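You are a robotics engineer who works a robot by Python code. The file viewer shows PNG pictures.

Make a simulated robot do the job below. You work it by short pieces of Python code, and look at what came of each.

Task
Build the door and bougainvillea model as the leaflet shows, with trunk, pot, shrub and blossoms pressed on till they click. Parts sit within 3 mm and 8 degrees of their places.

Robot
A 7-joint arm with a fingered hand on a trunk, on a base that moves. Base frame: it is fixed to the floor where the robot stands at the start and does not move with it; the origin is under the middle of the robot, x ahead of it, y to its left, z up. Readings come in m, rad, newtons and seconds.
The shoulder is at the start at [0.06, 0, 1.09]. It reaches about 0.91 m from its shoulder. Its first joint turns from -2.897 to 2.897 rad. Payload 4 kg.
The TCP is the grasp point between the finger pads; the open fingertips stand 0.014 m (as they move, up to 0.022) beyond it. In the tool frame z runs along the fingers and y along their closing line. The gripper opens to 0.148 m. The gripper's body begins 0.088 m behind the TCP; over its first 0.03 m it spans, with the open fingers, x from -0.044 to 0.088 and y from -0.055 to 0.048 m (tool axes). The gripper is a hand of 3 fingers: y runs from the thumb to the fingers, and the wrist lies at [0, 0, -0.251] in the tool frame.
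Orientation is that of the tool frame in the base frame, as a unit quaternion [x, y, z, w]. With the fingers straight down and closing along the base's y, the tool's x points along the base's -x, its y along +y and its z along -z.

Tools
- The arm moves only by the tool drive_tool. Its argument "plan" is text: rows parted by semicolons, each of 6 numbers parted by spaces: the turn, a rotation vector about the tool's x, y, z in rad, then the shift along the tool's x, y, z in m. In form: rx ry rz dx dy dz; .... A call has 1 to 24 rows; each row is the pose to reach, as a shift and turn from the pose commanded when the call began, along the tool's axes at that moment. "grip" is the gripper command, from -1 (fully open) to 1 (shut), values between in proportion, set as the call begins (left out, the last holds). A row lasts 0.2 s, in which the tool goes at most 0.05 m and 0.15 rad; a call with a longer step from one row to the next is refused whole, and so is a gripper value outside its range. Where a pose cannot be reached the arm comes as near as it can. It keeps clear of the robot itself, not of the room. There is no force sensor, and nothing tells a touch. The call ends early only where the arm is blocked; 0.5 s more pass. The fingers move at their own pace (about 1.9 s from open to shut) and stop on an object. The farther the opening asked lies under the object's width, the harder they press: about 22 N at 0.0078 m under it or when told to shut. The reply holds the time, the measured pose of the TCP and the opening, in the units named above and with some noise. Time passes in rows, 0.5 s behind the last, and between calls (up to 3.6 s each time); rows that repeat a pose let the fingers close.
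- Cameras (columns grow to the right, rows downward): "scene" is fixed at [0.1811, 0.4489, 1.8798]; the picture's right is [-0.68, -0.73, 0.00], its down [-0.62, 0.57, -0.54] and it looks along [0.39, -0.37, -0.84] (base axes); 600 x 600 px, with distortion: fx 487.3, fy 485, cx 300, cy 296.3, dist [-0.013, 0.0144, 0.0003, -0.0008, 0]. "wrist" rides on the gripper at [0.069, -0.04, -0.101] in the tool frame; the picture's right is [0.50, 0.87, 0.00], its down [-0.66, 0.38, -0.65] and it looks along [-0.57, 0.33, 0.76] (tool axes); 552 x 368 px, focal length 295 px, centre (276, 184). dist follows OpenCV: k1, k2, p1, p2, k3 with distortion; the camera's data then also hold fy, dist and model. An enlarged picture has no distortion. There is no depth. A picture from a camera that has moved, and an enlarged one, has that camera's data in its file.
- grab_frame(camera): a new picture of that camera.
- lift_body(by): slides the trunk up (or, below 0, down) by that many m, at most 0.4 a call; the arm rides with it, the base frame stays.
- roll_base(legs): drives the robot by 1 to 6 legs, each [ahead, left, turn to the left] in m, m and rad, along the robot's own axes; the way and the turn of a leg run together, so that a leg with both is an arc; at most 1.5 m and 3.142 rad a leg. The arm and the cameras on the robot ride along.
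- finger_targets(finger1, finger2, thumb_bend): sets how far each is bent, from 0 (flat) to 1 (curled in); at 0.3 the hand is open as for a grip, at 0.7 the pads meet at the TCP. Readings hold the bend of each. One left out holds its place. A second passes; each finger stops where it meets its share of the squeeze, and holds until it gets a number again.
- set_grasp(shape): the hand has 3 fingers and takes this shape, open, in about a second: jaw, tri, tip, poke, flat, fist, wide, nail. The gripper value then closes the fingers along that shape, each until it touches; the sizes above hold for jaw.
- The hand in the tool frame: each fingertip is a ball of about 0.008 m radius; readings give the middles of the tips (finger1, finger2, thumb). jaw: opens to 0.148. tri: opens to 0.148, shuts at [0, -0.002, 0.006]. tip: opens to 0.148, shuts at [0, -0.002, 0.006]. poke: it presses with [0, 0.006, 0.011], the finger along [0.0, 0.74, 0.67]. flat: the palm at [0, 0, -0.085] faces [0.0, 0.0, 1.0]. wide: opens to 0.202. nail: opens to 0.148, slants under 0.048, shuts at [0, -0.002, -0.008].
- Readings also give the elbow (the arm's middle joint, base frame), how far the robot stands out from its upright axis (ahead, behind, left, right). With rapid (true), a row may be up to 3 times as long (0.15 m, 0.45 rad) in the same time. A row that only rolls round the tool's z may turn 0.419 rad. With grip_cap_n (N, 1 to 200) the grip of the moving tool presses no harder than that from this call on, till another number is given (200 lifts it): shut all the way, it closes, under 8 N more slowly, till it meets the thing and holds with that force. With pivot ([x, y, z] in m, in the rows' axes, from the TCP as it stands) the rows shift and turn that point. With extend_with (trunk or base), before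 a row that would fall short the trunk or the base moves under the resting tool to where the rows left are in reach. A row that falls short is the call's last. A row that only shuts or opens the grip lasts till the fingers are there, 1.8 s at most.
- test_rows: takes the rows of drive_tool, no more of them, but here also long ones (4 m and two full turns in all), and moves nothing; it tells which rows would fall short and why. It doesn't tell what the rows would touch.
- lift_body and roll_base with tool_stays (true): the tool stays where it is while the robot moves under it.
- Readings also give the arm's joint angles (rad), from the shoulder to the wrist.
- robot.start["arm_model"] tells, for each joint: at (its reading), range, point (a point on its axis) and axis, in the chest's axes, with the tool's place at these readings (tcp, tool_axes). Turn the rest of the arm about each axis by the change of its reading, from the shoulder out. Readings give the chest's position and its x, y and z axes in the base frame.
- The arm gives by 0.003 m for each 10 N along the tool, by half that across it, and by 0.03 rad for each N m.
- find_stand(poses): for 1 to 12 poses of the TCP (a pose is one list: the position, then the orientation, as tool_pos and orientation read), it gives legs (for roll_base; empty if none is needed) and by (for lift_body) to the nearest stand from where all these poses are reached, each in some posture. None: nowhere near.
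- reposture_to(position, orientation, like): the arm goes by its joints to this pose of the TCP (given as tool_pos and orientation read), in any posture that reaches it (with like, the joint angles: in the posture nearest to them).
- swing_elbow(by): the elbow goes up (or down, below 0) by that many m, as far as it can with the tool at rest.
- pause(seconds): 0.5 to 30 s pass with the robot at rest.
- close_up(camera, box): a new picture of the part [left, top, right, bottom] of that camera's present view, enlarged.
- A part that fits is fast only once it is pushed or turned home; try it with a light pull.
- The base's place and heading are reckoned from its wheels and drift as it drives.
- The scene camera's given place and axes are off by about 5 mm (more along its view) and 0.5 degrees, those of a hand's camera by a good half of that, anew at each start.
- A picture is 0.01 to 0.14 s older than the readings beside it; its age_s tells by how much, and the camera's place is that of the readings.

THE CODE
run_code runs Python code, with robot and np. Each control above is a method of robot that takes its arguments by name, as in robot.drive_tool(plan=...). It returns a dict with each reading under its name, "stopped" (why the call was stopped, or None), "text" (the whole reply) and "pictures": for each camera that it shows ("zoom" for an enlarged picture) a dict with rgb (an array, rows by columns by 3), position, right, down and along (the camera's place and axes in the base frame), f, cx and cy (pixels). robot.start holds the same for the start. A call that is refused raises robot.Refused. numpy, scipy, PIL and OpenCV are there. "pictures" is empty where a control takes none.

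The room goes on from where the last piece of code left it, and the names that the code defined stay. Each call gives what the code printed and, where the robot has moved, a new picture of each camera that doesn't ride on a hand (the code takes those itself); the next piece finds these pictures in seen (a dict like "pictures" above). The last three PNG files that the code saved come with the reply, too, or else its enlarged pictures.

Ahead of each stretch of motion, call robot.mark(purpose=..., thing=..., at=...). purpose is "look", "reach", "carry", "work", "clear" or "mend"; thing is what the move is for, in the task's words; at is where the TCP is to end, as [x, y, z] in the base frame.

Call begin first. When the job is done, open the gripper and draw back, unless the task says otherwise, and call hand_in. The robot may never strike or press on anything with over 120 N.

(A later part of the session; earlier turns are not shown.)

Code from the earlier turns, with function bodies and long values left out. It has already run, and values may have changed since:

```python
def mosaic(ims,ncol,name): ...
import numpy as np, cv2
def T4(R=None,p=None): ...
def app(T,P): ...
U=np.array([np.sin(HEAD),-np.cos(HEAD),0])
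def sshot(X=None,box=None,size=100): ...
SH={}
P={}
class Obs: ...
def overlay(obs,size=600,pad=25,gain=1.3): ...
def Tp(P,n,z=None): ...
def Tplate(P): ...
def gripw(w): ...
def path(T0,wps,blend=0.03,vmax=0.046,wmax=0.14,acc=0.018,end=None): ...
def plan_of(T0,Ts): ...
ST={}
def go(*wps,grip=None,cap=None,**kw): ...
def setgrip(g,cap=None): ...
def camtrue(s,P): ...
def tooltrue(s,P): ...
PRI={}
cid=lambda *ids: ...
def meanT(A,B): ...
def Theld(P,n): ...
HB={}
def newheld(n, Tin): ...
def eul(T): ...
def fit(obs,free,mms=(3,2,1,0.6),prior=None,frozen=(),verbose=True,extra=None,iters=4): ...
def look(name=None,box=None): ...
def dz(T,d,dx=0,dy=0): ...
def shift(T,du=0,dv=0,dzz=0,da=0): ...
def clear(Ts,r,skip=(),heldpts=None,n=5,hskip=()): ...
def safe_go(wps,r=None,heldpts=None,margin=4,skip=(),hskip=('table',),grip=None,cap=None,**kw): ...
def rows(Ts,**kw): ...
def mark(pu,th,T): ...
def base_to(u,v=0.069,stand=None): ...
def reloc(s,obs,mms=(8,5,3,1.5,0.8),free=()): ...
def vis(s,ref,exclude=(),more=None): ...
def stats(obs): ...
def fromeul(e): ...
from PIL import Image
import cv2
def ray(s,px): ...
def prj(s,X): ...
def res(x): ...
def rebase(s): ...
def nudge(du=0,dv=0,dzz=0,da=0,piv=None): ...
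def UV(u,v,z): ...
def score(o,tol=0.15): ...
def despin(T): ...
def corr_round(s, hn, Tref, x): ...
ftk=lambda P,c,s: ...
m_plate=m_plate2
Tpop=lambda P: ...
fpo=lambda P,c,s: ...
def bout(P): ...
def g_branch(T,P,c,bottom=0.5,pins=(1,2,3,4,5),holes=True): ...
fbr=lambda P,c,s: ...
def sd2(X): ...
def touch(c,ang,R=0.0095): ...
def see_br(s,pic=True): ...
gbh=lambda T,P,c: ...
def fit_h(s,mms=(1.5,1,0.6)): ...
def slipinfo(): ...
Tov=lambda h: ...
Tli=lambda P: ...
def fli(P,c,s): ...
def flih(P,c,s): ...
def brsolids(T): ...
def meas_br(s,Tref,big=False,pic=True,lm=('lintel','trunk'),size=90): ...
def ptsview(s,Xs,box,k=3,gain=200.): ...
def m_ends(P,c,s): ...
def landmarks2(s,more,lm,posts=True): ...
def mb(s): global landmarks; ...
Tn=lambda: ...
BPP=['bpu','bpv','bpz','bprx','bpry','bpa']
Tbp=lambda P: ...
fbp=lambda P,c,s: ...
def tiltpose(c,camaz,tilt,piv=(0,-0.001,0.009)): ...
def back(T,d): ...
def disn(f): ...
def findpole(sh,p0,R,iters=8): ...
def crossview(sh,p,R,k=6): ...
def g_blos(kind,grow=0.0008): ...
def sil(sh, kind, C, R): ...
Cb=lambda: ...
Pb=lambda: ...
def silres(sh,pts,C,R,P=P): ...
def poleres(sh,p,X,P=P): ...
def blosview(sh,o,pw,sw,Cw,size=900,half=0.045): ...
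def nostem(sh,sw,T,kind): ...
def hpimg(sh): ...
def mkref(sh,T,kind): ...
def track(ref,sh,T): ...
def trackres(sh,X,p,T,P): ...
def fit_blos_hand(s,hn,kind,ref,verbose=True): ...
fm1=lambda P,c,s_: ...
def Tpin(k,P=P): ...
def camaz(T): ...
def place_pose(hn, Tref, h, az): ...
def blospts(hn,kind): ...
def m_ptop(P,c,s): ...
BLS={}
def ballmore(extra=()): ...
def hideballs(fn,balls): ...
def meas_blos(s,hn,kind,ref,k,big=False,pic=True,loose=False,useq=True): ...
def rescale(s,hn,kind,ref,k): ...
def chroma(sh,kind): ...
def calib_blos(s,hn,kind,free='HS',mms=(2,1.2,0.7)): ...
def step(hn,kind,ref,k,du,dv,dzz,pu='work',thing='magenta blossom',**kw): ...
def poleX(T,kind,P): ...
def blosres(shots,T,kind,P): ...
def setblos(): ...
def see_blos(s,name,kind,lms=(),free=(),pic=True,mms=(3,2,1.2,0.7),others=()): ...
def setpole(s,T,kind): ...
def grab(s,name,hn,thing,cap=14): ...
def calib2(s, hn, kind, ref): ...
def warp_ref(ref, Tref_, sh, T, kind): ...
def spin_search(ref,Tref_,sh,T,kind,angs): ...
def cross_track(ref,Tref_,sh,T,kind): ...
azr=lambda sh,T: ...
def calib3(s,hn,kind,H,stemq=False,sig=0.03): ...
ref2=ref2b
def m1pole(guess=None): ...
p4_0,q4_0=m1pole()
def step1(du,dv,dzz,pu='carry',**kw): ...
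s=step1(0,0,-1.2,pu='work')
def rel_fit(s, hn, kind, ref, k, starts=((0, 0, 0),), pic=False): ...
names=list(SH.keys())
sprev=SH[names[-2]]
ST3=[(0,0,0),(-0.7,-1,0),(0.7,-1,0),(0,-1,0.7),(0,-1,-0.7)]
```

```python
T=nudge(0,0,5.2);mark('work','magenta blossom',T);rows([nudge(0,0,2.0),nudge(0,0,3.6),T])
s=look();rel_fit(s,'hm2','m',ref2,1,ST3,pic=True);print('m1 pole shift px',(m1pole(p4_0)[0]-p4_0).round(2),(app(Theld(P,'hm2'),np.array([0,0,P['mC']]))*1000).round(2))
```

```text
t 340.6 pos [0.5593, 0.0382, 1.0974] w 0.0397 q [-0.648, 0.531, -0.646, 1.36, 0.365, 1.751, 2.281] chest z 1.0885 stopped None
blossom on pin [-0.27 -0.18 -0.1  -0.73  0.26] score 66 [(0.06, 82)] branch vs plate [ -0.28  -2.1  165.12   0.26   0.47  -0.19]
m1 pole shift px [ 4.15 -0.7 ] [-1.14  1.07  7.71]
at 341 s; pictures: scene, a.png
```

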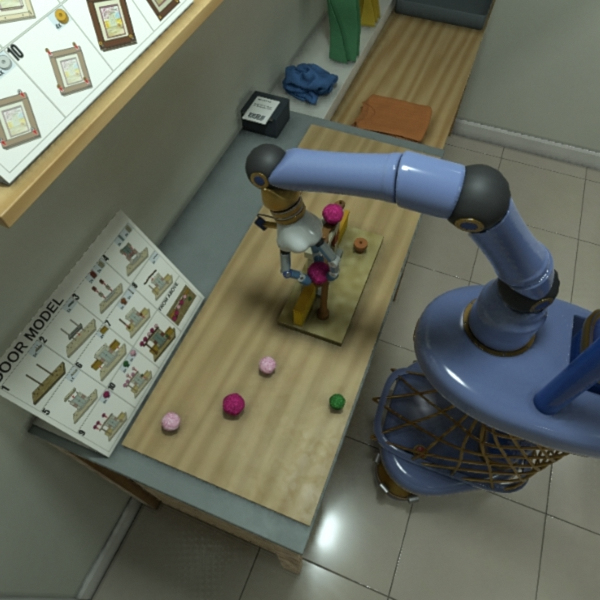

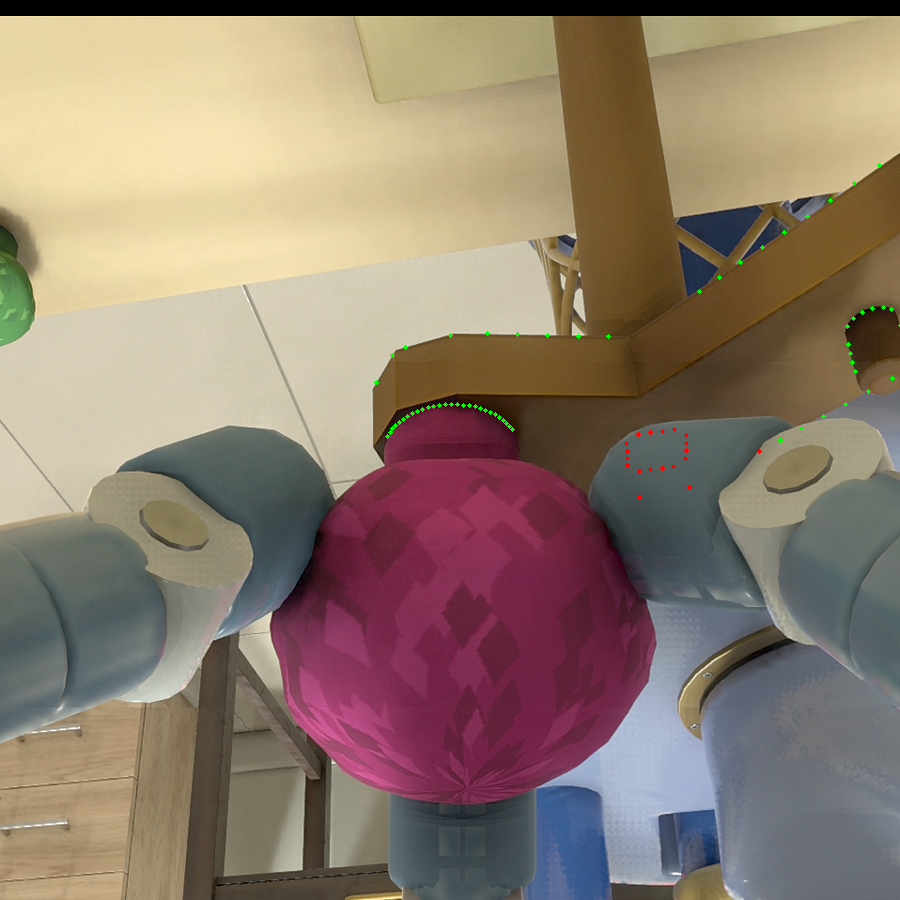

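```python
def pole_world(sh,guess):
    return findpole(sh,findpole(sh,prj(sh,guess)[0],24),18)
Xp=app(Tpin(1),np.array([0,0,0.0486]));qn=sshot(Xp,size=66)
def lift_of(qa,qb,X):
    pa,pb=pole_world(qa,X),pole_world(qb,X);oa,da=ray(qa,pa);A=oa+da*prj(qa,X)[1];ob,db=ray(qb,pb);Bq=ob+db*prj(qb,X)[1];d=Tplate(P)[:3,:3].T@(Bq-A)*1000
    up=Tplate(P)[:3,:3].T@(-camtrue(qb,P)[:3,1]);rt=Tplate(P)[:3,:3].T@camtrue(qb,P)[:3,0];print('image up',round(d@up,2),'right',round(d@rt,2),'(1 mm lift gives',up[2].round(2),')')
lift_of(sprev['q'],qn,Xp)
for sh in (sprev,s):
    fit([Obs(vis(sh,sh,('plate',)),m_plate),Obs(vis(sh,sh,('trunk','trunkb')),ftk)],cid(sh['id']),mms=(3,1.5,0.8),prior=PRI,verbose=False)
    print((app(np.linalg.inv(Tplate(P)),tooltrue(sh,P)[:3,3])*1000).round(2),(app(np.linalg.inv(Tplate(P)),sh['cmd'][:3,3])*1000).round(2),round(sh['read'][2,3]*1000,1))
mosaic([crossview(sprev['q'],prj(sprev['q'],Tpin(1)[:3,3])[0],110,4),crossview(qn,prj(qn,Tpin(1)[:3,3])[0],110,4)],2,'m.png')
```

```text
image up 0.57 right -0.29 (1 mm lift gives 0.54 )
[-142.09  -33.82  210.15] [-141.18  -35.35  210.74] 1097.2
[-141.62  -33.45  211.11] [-141.18  -35.35  214.74] 1097.4
at 341 s; pictures: m.png
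```

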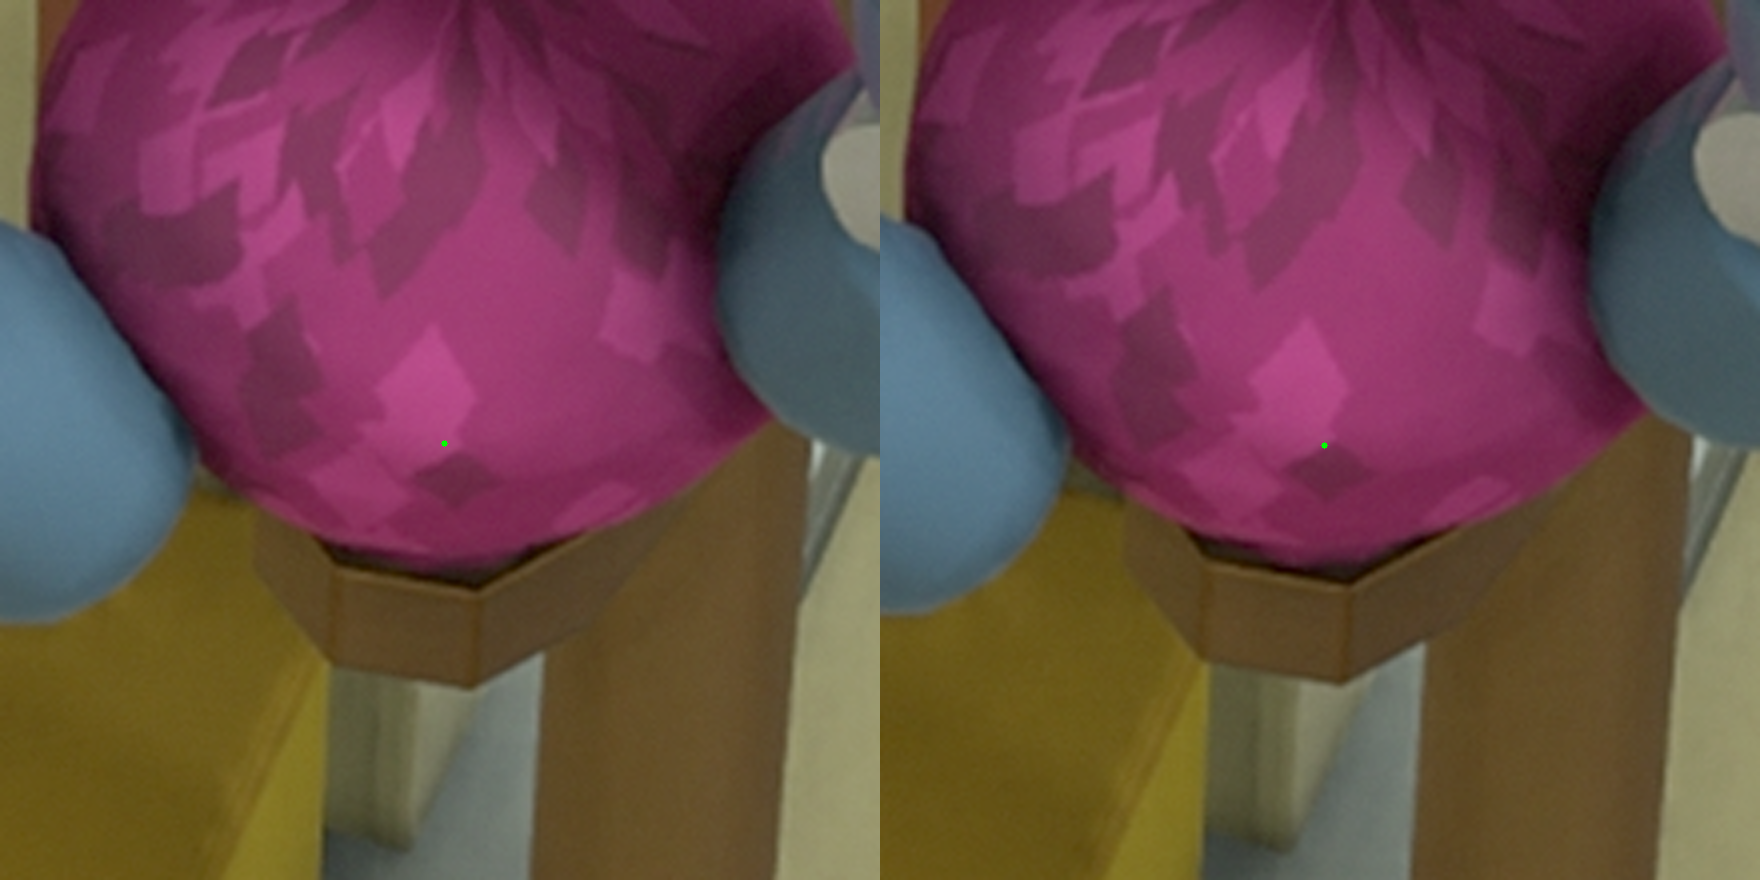

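```python
T=nudge(0,0,1.3);mark('work','magenta blossom',T);go(T)
s=look();rel_fit(s,'hm2','m',ref2,1,ST3);print('m1 pole shift px',(m1pole(p4_0)[0]-p4_0).round(2),(app(Theld(P,'hm2'),np.array([0,0,P['mC']]))*1000).round(2))
qn=sshot(Xp,size=66);lift_of(sprev['q'],qn,Xp)
mosaic([crossview(sprev['q'],prj(sprev['q'],Tpin(1)[:3,3])[0],110,3),crossview(qn,prj(qn,Tpin(1)[:3,3])[0],110,3)],2,'m.png')
```

```text
t 341.2 pos [0.5604, 0.0378, 1.1006] w 0.0397 q [-0.648, 0.531, -0.646, 1.356, 0.365, 1.754, 2.283] chest z 1.0886 stopped None
blossom on pin [-0.31 -0.06  0.04 -0.84  0.25] score 66 [(0.06, 80)] branch vs plate [  0.78  -1.69 167.21   0.29   0.79  -0.18]
m1 pole shift px [ 5.32 -4.44] [-1.02  1.2   7.74]
image up 1.9 right -0.01 (1 mm lift gives 0.54 )
at 341 s; pictures: scene, m.png
```

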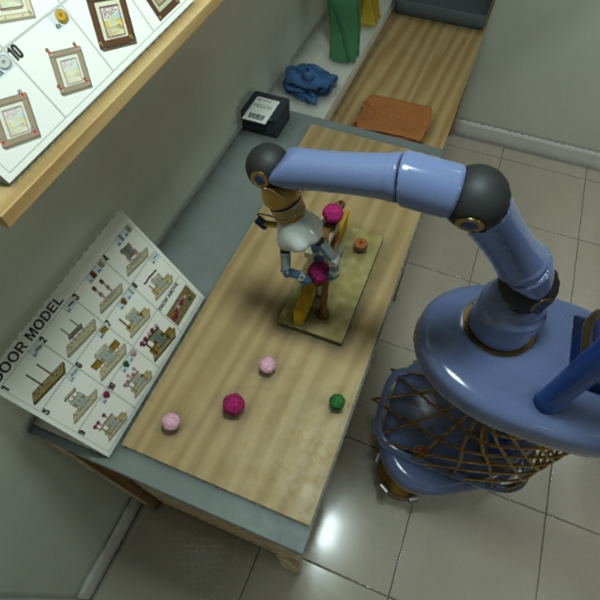

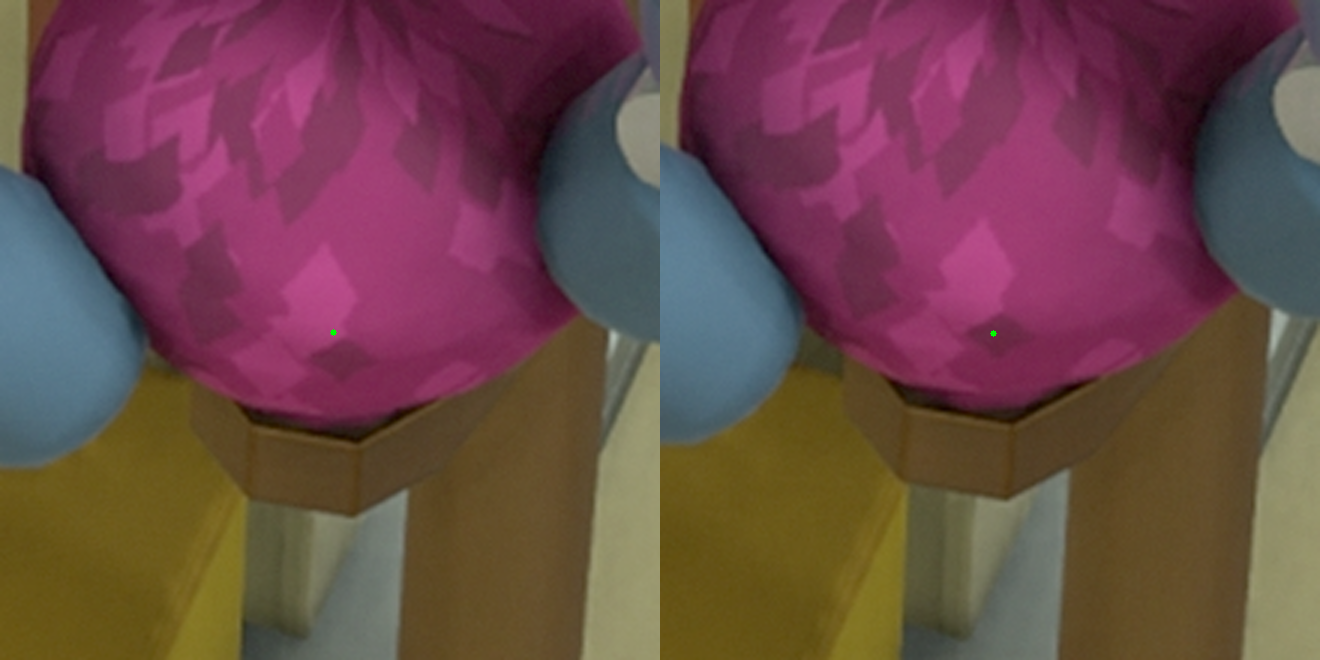

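```python
T=nudge(-0.2,0,-3.6);mark('work','magenta blossom',T);go(T)
s=look();rel_fit(s,'hm2','m',ref2,1,ST3);print('m1 pole shift px',(m1pole(p4_0)[0]-p4_0).round(2),(app(Theld(P,'hm2'),np.array([0,0,P['mC']]))*1000).round(2))
qn=sshot(Xp,size=66);lift_of(sprev['q'],qn,Xp)
BLS['m2']=(1,'m');setblos()
c3=app(Tp(P,'m3'),np.array([0,0,P['mC']]))
T0=ST['cmd']
for az in (80,60,40,20):
    Tg=tiltpose(c3,az,20,piv=(-0.0003,0.0004,0.009));W1=back(T0,0.028);W2=shift(back(T0,0.04),-0.05,0.0,0.02);W4=dz(back(Tg,0.03),0.07);W5=dz(back(Tg,0.025),0.025)
    print(az,robot.test_rows(plan=plan_of(T0,[W1,W2,W4,W5,Tg,dz(Tg,0.1),tiltpose(app(Tpin(2),np.array([0,0,0.05])),75,24)]))['text'][:200].replace('\n',' '),clear([W5,back(Tg,0.02),Tg],np.array([0.039]*3),n=3,skip=('m3',)))
Image.fromarray(crossview(qn,prj(qn,Tpin(1)[:3,3])[0],110,3)).save('a.png')
```

```text
t 341.8 pos [0.5593, 0.036, 1.0965] w 0.0398 q [-0.649, 0.529, -0.646, 1.367, 0.363, 1.745, 2.283] chest z 1.0887 stopped None
blossom on pin [-0.35 -0.19 -0.06 -0.74  0.41] score 63 [(0.06, 77)] branch vs plate [  1.29  -2.2  165.9    0.2   -0.06   0.01]
m1 pole shift px [ 1.46 -1.34] [-1.02  0.81  7.38]
image up -0.15 right 0.14 (1 mm lift gives 0.54 )
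80 would fall short: row 3, 4, 5, 6 (row 3: joint 6 at its end (1 is at the shoulder); short by 0.078 m and 0.017 rad; another posture of the arm reaches the last pose; with extend_with the robot looks f [(11.5, 'table', 'f1d', np.float64(1.0)), (41.5, 'p2', 'thp', np.float64(1.0)), (50.0, 'p1', 'f1m', np.float64(1.0))]
60 would fall short: row 3, 6 (row 3: joint 7 at its end (1 is at the shoulder); short by 0.031 m and 0.035 rad; another posture of the arm reaches the last pose; with extend_with the robot looks for a p [(11.5, 'table', 'f1d', np.float64(1.0)), (35.5, 'p1', 'f1m', np.float64(1.0)), (47.2, 'p2', 'thm', np.float64(1.0))]
40 would fall short: row 3, 4, 5, 6 (row 3: joint 7 at its end (1 is at the shoulder); short by 0.039 m and 0.105 rad; another posture of the arm reaches the last pose; with extend_with the robot looks f [(11.5, 'table', 'f1d', np.float64(1.0)), (26.7, 'p1', 'f1m', np.float64(1.0)), (60.8, 'p2', 'thm', np.float64(1.0))]
20 would fall short: row 3, 4, 5, 6, 7 (row 3: joint 6, 7 at its end (1 is at the shoulder); short by 0.069 m and 0.279 rad; another posture of the arm reaches the last pose; with extend_with the robot l [(11.5, 'table', 'f1d', np.float64(1.0)), (30.2, 'p1', 'f1m', np.float64(1.0)), (76.9, 'p2', 'thd', np.float64(1.0))]
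at 342 s; pictures: scene, a.png
```

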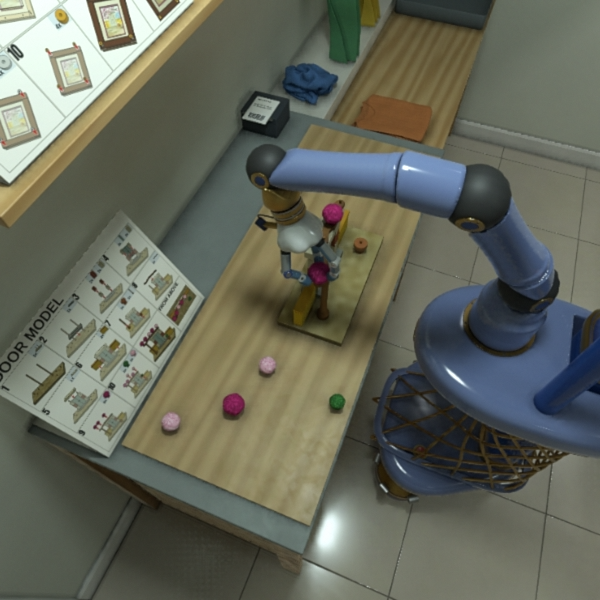

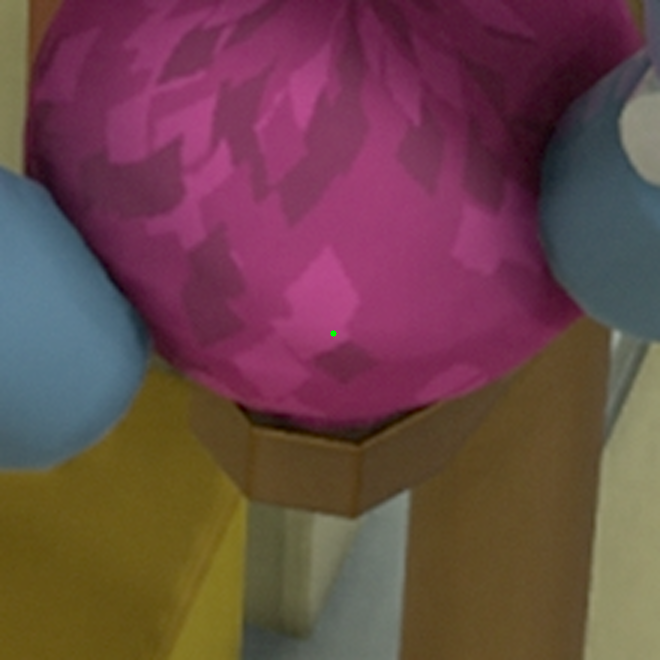

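```python
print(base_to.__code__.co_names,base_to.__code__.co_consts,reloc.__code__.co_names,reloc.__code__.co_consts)
def sh_(T,du):
    T=T.copy();T[:3,3]+=U*du;return T
def ballc(nm): return app(Tp(P,nm),np.array([0,0,P[nm[0]+'C']]))
for du in (0.15,0.19):
    seq={'m3':tiltpose(ballc('m3'),100,20),'pin2':tiltpose(app(Tpin(2),np.array([0,0,0.04])),73,23),'p1':tiltpose(ballc('p1'),95,20),'pin3':tiltpose(app(Tpin(3),np.array([0,0,0.04])),98,23),
     'p2':tiltpose(ballc('p2'),225,20),'pin5':tiltpose(app(Tpin(5),np.array([0,0,0.05])),85,23),'gr':tiltpose(ballc('gr'),200,20),'pot':tiltpose(app(Tpop(P),np.array([0,0,0.06])),290,22)}
    Ls=[]
    for k,T in seq.items():
        Ls.append(sh_(T,du));tx=robot.test_rows(plan=plan_of(T0,Ls[-1:]))['text'] if k not in('pot',) else robot.test_rows(plan=plan_of(T0,Ls[-2:]))['text']
        w=app(Ls[-1],np.array([0,0,-0.251]));print(du,k,round(np.linalg.norm(w-UV(0.339,0.128,1.09)),3),tx[:130].replace('\n',' '))
Image.fromarray(np.zeros((8,8,3),np.uint8)).save('a.png')
```

```text
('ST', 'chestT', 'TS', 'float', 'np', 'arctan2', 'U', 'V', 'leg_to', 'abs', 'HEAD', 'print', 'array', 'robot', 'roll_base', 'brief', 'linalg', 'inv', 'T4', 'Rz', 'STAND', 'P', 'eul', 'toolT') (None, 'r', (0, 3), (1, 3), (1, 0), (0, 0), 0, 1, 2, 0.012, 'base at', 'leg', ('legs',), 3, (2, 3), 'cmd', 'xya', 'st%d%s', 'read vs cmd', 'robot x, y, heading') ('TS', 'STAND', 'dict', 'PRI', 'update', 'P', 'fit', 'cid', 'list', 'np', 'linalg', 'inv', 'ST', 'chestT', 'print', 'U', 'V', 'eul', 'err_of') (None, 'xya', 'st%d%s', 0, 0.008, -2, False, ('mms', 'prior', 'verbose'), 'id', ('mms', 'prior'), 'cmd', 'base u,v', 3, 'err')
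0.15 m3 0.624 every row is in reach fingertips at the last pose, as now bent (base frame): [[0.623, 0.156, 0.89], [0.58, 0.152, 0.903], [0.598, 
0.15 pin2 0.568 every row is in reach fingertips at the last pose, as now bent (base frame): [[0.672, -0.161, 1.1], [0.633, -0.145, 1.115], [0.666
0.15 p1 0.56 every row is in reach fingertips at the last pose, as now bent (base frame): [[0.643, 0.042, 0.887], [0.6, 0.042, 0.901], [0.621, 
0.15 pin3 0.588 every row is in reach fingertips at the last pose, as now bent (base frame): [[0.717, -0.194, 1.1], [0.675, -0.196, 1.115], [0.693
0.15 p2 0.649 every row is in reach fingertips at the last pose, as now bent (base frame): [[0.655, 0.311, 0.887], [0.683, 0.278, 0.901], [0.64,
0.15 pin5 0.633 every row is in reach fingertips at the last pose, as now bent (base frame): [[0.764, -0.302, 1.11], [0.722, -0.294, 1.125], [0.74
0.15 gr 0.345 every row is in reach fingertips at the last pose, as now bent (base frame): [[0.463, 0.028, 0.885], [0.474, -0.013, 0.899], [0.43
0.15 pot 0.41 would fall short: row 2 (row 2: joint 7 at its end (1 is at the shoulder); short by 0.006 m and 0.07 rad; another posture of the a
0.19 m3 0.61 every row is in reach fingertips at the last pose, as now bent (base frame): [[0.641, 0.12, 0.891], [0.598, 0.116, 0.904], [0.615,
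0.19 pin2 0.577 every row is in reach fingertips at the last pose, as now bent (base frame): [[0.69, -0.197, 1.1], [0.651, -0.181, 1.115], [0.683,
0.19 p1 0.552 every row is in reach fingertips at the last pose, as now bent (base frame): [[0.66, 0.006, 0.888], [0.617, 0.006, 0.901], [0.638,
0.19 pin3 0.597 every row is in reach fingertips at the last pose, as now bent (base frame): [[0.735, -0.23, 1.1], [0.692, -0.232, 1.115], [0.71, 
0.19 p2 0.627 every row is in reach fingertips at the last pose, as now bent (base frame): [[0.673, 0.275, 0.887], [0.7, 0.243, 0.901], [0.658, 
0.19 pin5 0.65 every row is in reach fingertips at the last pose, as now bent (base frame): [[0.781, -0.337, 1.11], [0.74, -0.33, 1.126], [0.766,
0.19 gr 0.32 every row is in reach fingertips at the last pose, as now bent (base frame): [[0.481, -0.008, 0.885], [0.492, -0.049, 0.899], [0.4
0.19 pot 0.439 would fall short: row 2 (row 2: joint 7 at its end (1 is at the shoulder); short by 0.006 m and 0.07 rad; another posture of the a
at 342 s; pictures: scene, a.png
```

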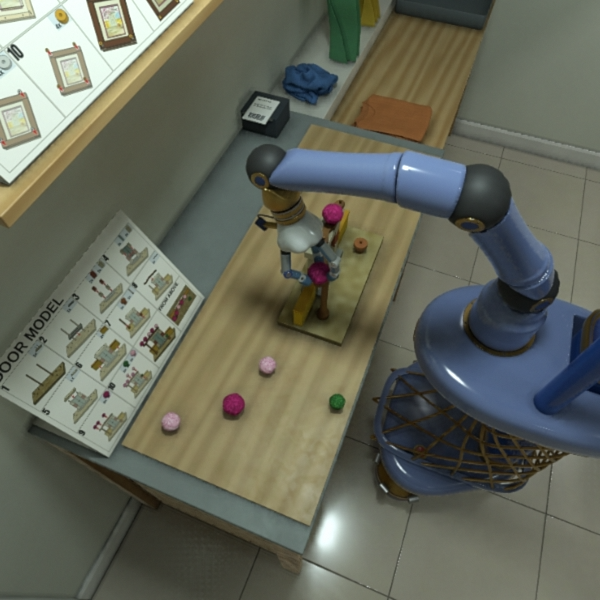

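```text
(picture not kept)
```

```python
T0=ST['cmd'];W1=back(T0,0.028);W2=shift(back(T0,0.04),-0.045,0.0,0.012)
W2[:3,:3]=tiltpose(np.zeros(3),88,21)[:3,:3]
print(clear([T0]+path(T0,[W1,W2]),np.array([0.039]*3),n=4))
mark('clear','magenta blossom',W2);setgrip(gripw(0.062));safe_go([W1,W2],margin=3)
s0=look()
mark('reach','magenta blossom',sh_(W2,-0.16));base_to(0.18,stand=5)
s=look();Image.fromarray(cv2.resize(s['rgb'],(1380,920),interpolation=cv2.INTER_AREA)).save('a.png')
```

```text
[(6.7, 'branch', 'f1d', np.float64(0.0)), (7.0, 'on_m2', 'f1d', np.float64(0.0)), (18.5, 'trunkpin', 'f1d', np.float64(0.0)), (21.4, 'st_m2', 'thd', np.float64(0.0))]
t 343.1 pos [0.5583, 0.0371, 1.0954] w 0.0614 q [-0.651, 0.529, -0.644, 1.37, 0.363, 1.742, 2.283] chest z 1.0887 stopped None
[[0.0326, 0.0184, 0.0065], [-0.0341, 0.0198, 0.0064], [0.0004, -0.0389, 0.006]] [0.54, 0.53, 0.53]
clear [(5.4, 'on_m2', 'f1d', 0.0), (7.9, 'branch', 'f1d', 0.0), (18.0, 'trunkpin', 'f1d', 0.0), (20.4, 'st_m2', 'f1d', 0.0)]
t 344.3 pos [0.5548, 0.0847, 1.1456] w 0.0614 q [-0.654, 0.583, -0.597, 1.098, 0.375, 1.897, 2.283] chest z 1.0886 stopped None
base at 0.3379397835687741 0.06683036602495383 0.45993397216746235 leg [0.00358055825021248, 0.15791409736927767, 0.0]
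t 346.0 pos [0.486, 0.2291, 1.1454] w 0.0614 q [-0.654, 0.583, -0.597, 1.1, 0.375, 1.897, 2.283] chest z 1.0887 stopped None
read vs cmd [-1.27 -0.72  2.38 -0.2   0.62 -0.31] [0.1399, -0.1271, 0.46]
at 346 s; pictures: scene, a.png
```

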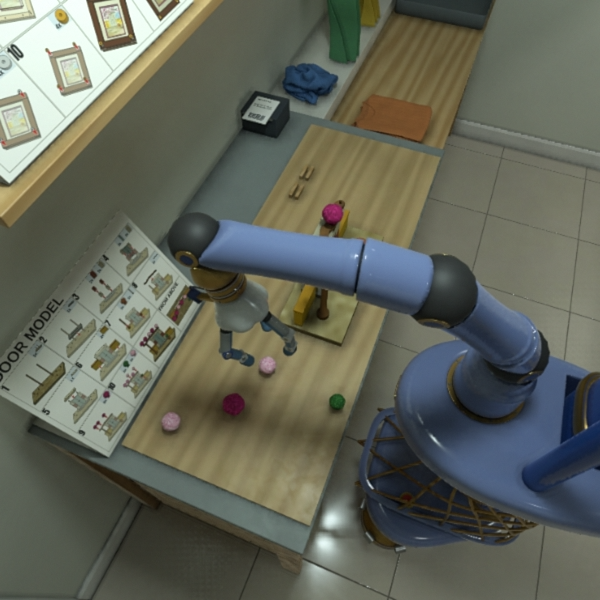

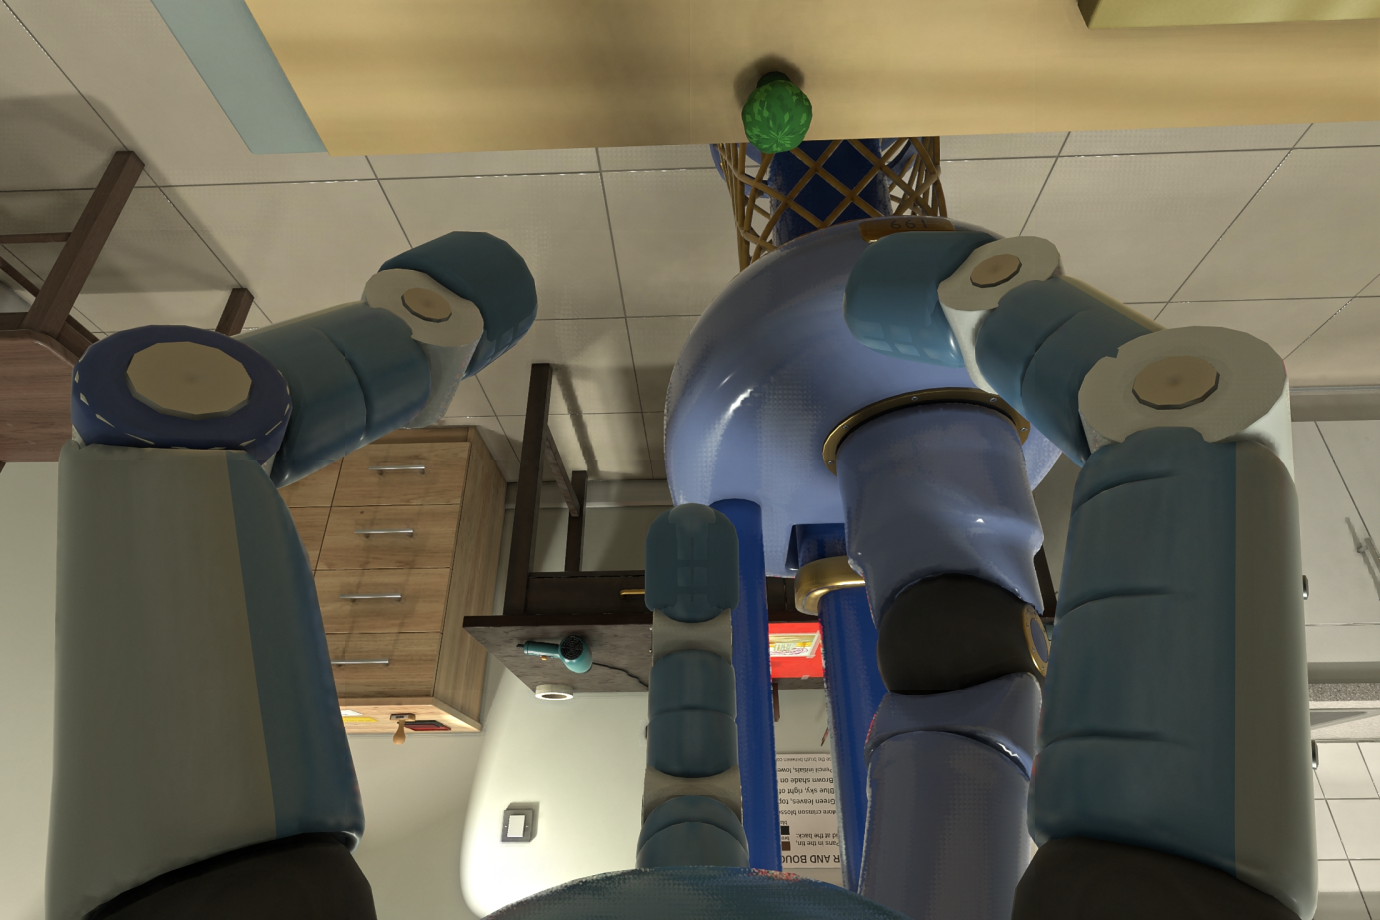

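```python
def g_ballsil(C,R,c,n=36,w=0.4):
    d=C-c;D=np.linalg.norm(d);d=d/D;e1=np.cross(d,[0,0,1]);e1/=np.linalg.norm(e1);e2=np.cross(d,e1);a=np.linspace(0,2*np.pi,n,endpoint=False)
    ce=C-d*R*R/D;r=R*np.sqrt(1-R*R/D/D);pts=ce+r*(np.cos(a)[:,None]*e1+np.sin(a)[:,None]*e2);tn=(-np.sin(a)[:,None]*e1+np.cos(a)[:,None]*e2)*0.004
    return [(pts,tn,(pts-C)[:,2]>-0.55*R,np.full(n,w))]
fball=lambda nm:(lambda P,c,s_:g_ballsil(app(Tp(P,nm),np.array([0,0,P[nm[0]+'C']])),P[nm[0]+'R'],c))
obs=[Obs(s,m_plate),Obs(s,fball('gr'))]
reloc(s,obs);rebase(s)
Image.fromarray(overlay(obs,size=1000)).save('a.png')
```

```text
st5x=5.01(1.09)  st5y=2.95(1.11)  st5a=2.49(2.34)  cw211_0=0.15(0.77)  cw211_1=-0.10(0.79)  cw211_2=0.38(0.46)  cw211_3=0.81(1.83)  cw211_4=-0.85(1.93)  cw211_5=-0.60(1.89)
med|res| mm, n: [(0.07, 17), (0.23, 32)]
base u,v 0.17782698039995493 0.07248640694383854 err [-1.11 -0.96  2.94 -0.09  0.63 -0.21]
rebased [-1.93  0.68 -2.57]
at 346 s; pictures: a.png
```

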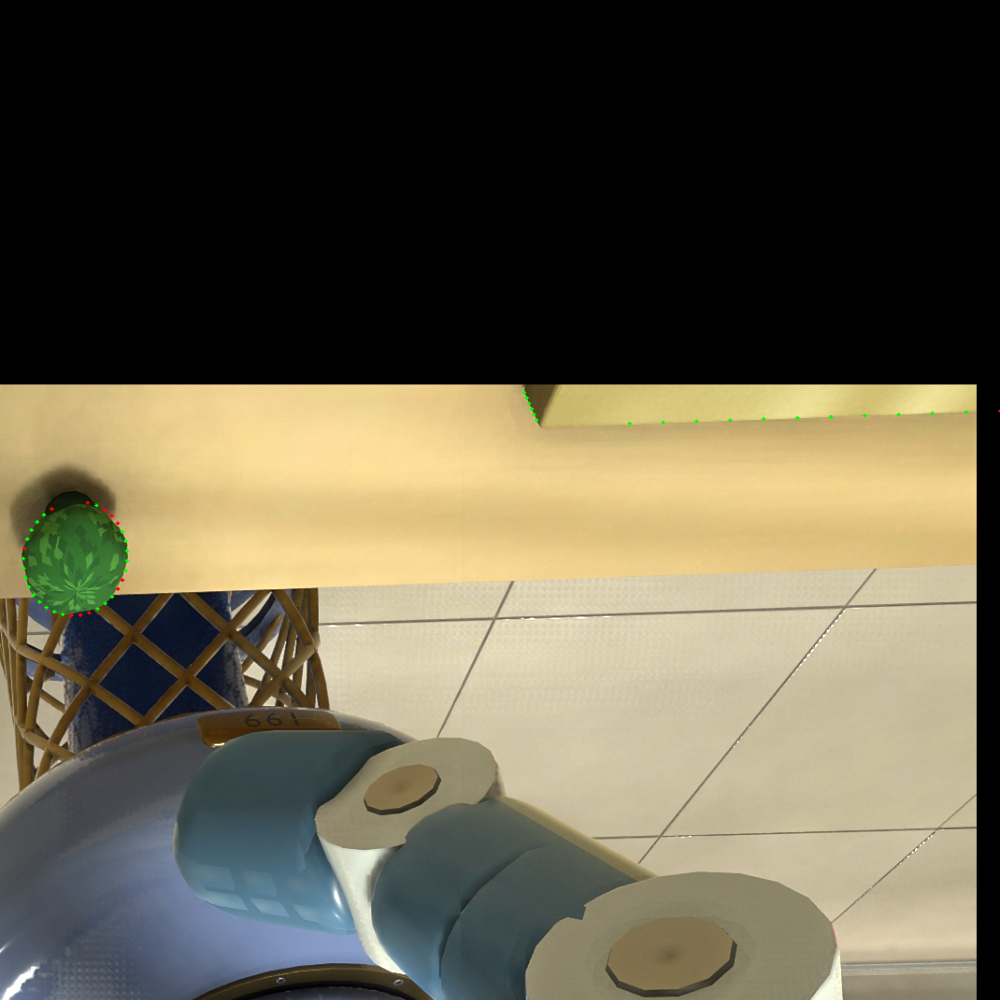

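```python
Tg=tiltpose(ballc('m3'),92,20,piv=(-0.0003,0.0004,0.009));W4=dz(back(Tg,0.03),0.08);W5=dz(back(Tg,0.025),0.025)
mark('reach','magenta blossom',W5);safe_go([W4,W5],margin=8)
s=look();see_blos(s,'m3','m')
```

```text
clear [(26.6, 'm3', 'f1d', 1.0), (60.0, 'table', 'thd', 1.0), (65.2, 'p2', 'thm', 1.0), (75.6, 'p1', 'f1d', 1.0)]
t 348.0 pos [0.5425, 0.3054, 0.95] w 0.0613 q [-0.56, 1.023, -0.496, 0.899, 0.475, 1.641, 2.236] chest z 1.0886 stopped None
centre in tool [ 1.52 -5.71 57.6 ] sil 0.59 0.21 60 [(0.05, 20)] err [ 4.66  1.77 -0.08 -0.07  0.94 -0.22] cam [np.float64(3.3), np.float64(0.9), np.float64(-0.0), np.float64(0.2), np.float64(1.0), np.float64(0.1)]
at 348 s; pictures: scene, a.png
```

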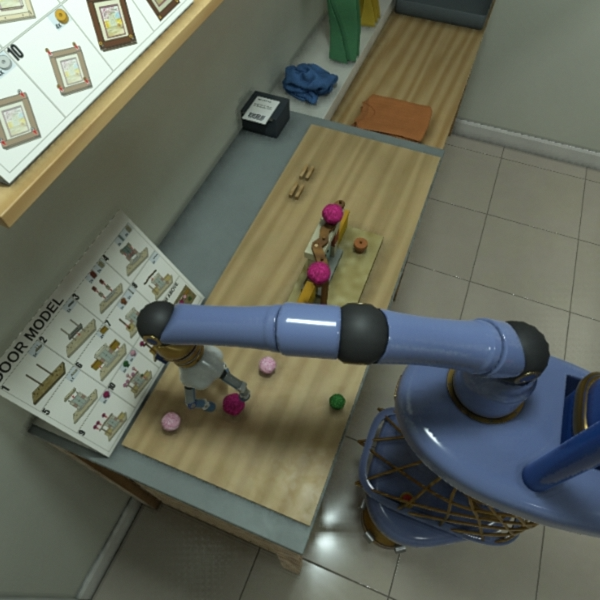

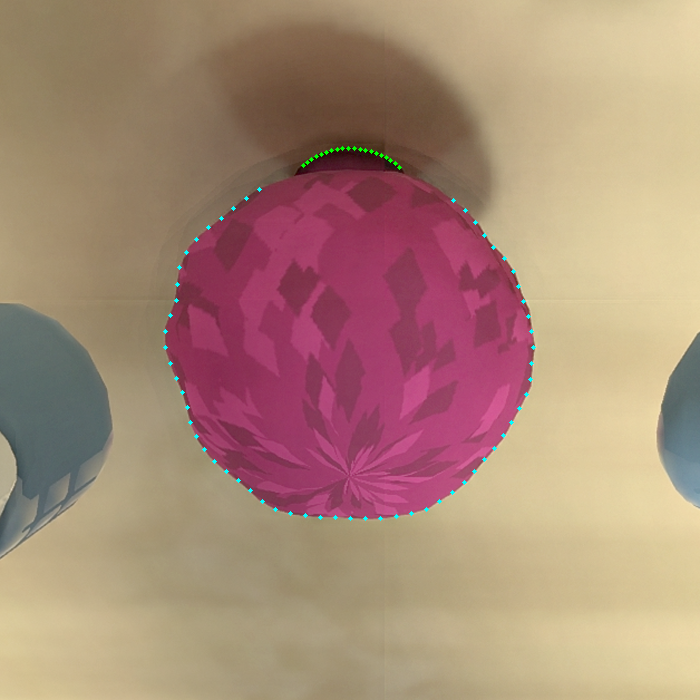

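```python
Ta=Tg.copy();Ta[:3,3]-=tooltrue(s,P)[:3,3]-s['cmd'][:3,3]
mark('reach','magenta blossom',Ta);safe_go([back(Ta,0.022),Ta],skip=('m3',),margin=4,blend=0.012)
s=look();see_blos(s,'m3','m')
```

```text
clear [(12.5, 'table', 'thd', 1.0), (46.4, 'p2', 'thp', 1.0), (61.2, 'p1', 'f1d', 1.0), (117.4, 'leaflet', 'cam', 1.0)]
t 349.1 pos [0.5308, 0.3043, 0.9] w 0.0613 q [-0.59, 1.042, -0.48, 1.016, 0.485, 1.515, 2.217] chest z 1.0887 stopped None
centre in tool [0.02 1.51 8.15] sil 0.64 0.05 51 [(0.04, 28)] err [ 4.24  0.64  0.77 -0.2   0.68 -0.2 ] cam [np.float64(2.4), np.float64(0.5), np.float64(-0.9), np.float64(0.4), np.float64(0.7), np.float64(-0.0)]
at 349 s; pictures: scene, a.png
```

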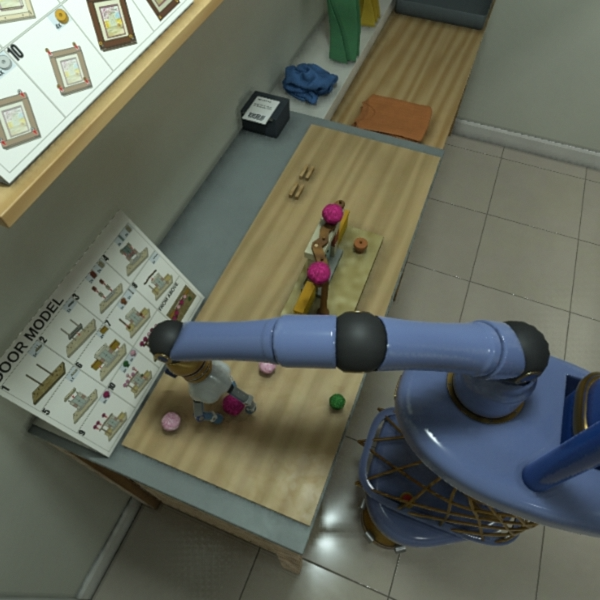

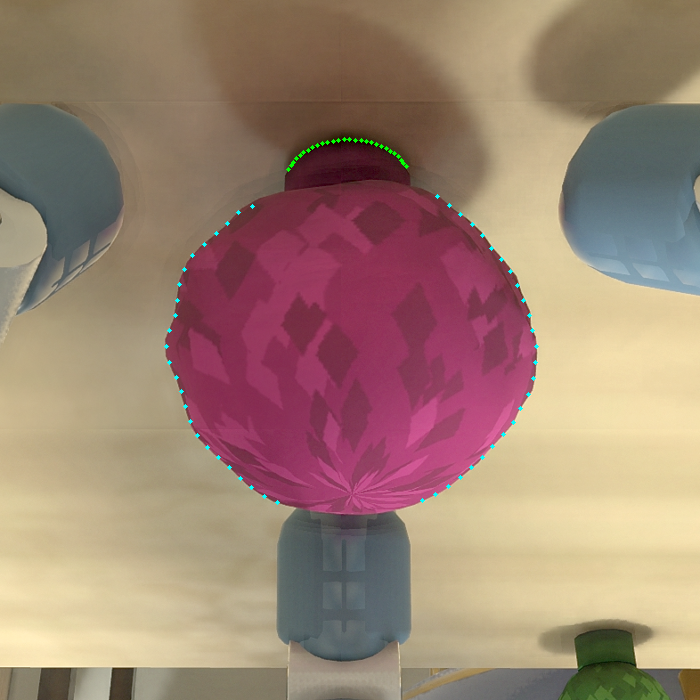

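```python
s,ref3=grab(s,'m3','hm3','magenta blossom')
Tend=place_pose('hm3',Tpin(2),0.018,73)
print(np.degrees(np.arccos(-Tend[2,2])),camaz(Tend))
T0=ST['cmd'];Wa=dz(T0,0.05);Wb=meanT(T0,Tend);Wb[:3,3]=UV(0.07,0.58,Tend[2,3]+0.02);Wc=shift(Tend,-0.05,0.01,0.065);Wd=shift(Tend,0.003,0.002,0.045)
mark('carry','magenta blossom',Tend);safe_go([Wa,Wb,Wc,Wd,Tend],heldpts=blospts('hm3','m'),margin=5,blend=0.025)
s=meas_blos(look(),'hm3','m',ref3,2,big=True,useq=False)
```

```text
pole [np.float64(0.12), np.float64(0.17), np.float64(48.73)]
t 350.6 pos [0.5309, 0.3042, 0.9003] w 0.0382 q [-0.59, 1.042, -0.48, 1.018, 0.483, 1.513, 2.217] chest z 1.0886 stopped None
351.6 [[0.0229, 0.0127, 0.0052], [-0.0219, 0.0121, 0.0064], [-0.0003, -0.0247, 0.0058]] 0.0383
tracked 132 rms px 0.046 pole [ 0.06 -0.08] [(0.05, 28)] centre in tool [0.97 0.87 6.73] world tilt [3.05 0.11]
22.576266052920193 73.00000000137898
clear [(9.3, 'branch', 'held', 1.0), (10.9, 'on_m2', 'held', 1.0), (14.6, 'table', 'f1d', 0.0), (26.9, 'trunkpin', 'held', 1.0)]
t 354.9 pos [0.5908, -0.0048, 1.1166] w 0.0375 q [-0.229, 0.541, -0.717, 1.312, 0.279, 1.792, 1.929] chest z 1.091 stopped None
wrist [ 1.98  1.86 19.43  1.44 -0.65] both [ 1.98  1.85 19.38  1.35 -0.66] pole q [0.18 0.78] False 
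  branch [  0.14   0.17 165.2   -0.08   0.12  -0.2 ] lintel [np.float64(-0.08), np.float64(-0.18), np.float64(1.49)] 
  centre in tool [0.97 1.13 6.47] hand-cmd (plate axes) [1.05 1.71 0.93] stem z over plate 195.1 115 [(0.09, 93), (0.15, 3), (0.1, 16), (0.02, 10), (0.04, 30), (0.07, 22), (0.15, 14)]
at 355 s; pictures: scene, a.png, m.png
```

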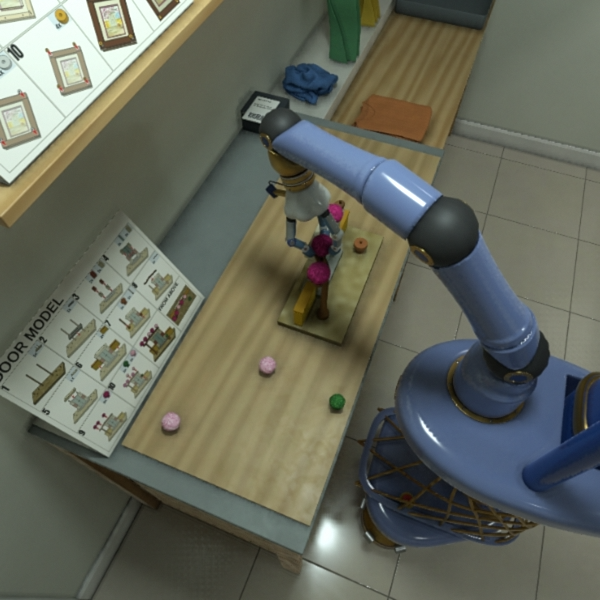

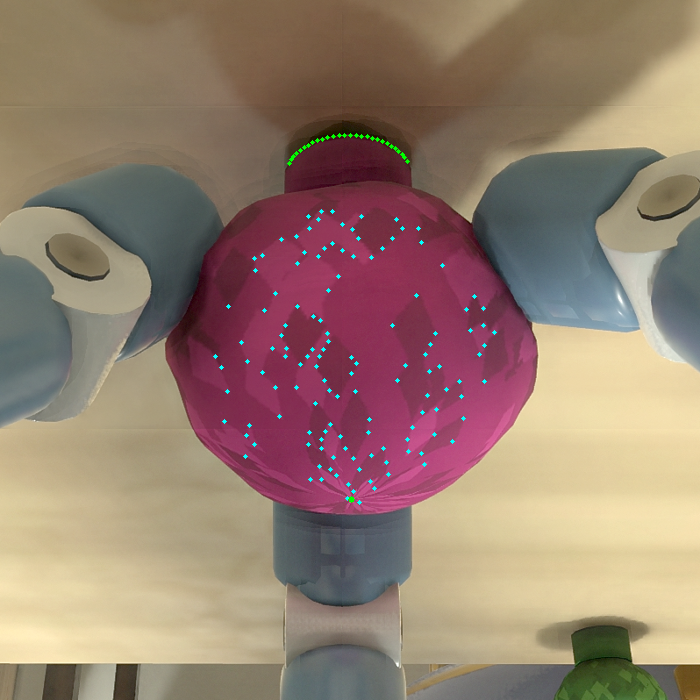

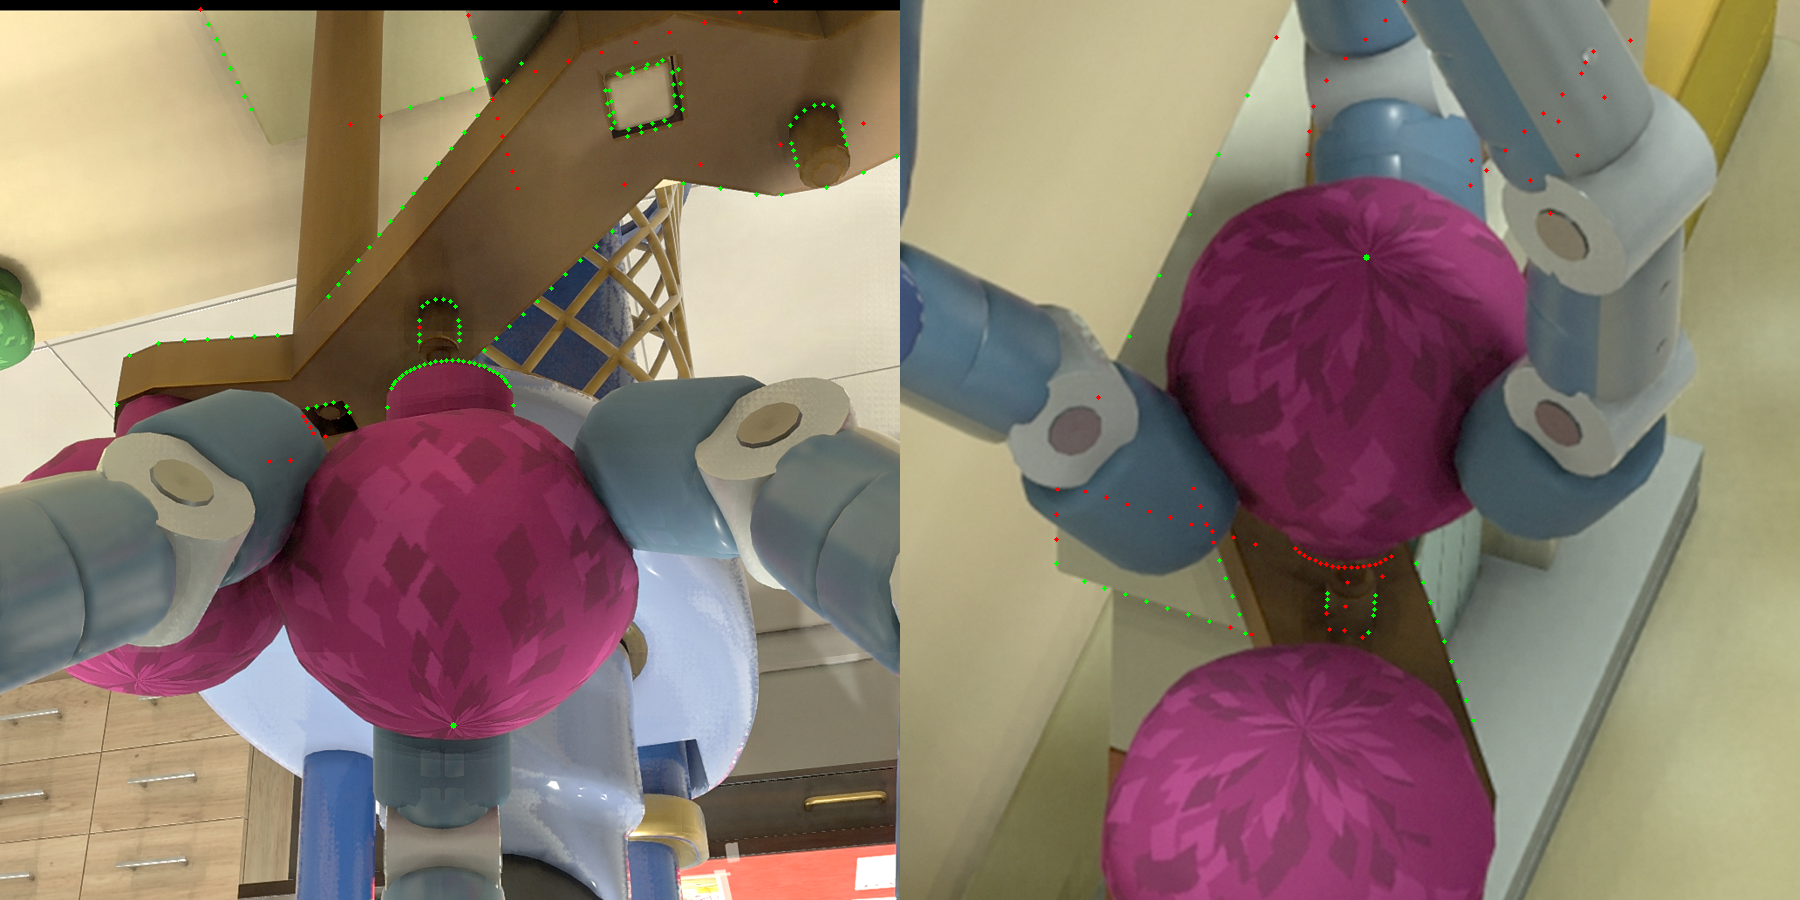

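```python
ref3=calib3(s,'hm3','m',0.04886)
s=meas_blos(s,'hm3','m',ref3,2,pic=False)
T=corr_round(s,'hm3',Tpin(2),[0.1,0.0,10.2,0.6,0,0]);mark('carry','magenta blossom',T);go(T)
s=meas_blos(look(),'hm3','m',ref3,2)
```

```text
pole res [0.06 0.04] [-0.25  0.27] H 48.85 [(0.04, 30)]
wrist [ 2.01  1.98 19.66  0.72 -0.56] both [ 2.01  1.96 19.62  0.67 -0.55] pole q [-0.24  0.19] True 
  branch [  0.14   0.29 165.24  -0.09   0.14  -0.12] lintel [np.float64(-0.11), np.float64(-0.18), np.float64(1.51)] 
  centre in tool [1.25 0.9  6.06] hand-cmd (plate axes) [1.12 1.69 1.02] stem z over plate 195.43 150 [(0.08, 93), (0.13, 3), (0.1, 16), (0.02, 10), (0.04, 28), (0.1, 24), (0.19, 14)]
t 355.5 pos [0.587, -0.0055, 1.1062] w 0.0376 q [-0.232, 0.541, -0.714, 1.346, 0.284, 1.766, 1.927] chest z 1.091 stopped None
wrist [-0.22  0.31  9.47  0.56  0.18] both [-0.19  0.16  9.37  0.62  0.08] pole q [-0.28  0.16] True 
  branch [ -0.04   0.53 165.41  -0.1    0.23  -0.04] lintel [np.float64(-0.5), np.float64(-0.18), np.float64(1.08)] 
  centre in tool [1.38 0.91 6.03] hand-cmd (plate axes) [0.7  1.86 0.49] stem z over plate 185.49 148 [(0.1, 77), (0.02, 5), (0.12, 16), (0.1, 11), (0.04, 28), (0.27, 13), (0.04, 6)]
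at 356 s; pictures: scene, m.png
```

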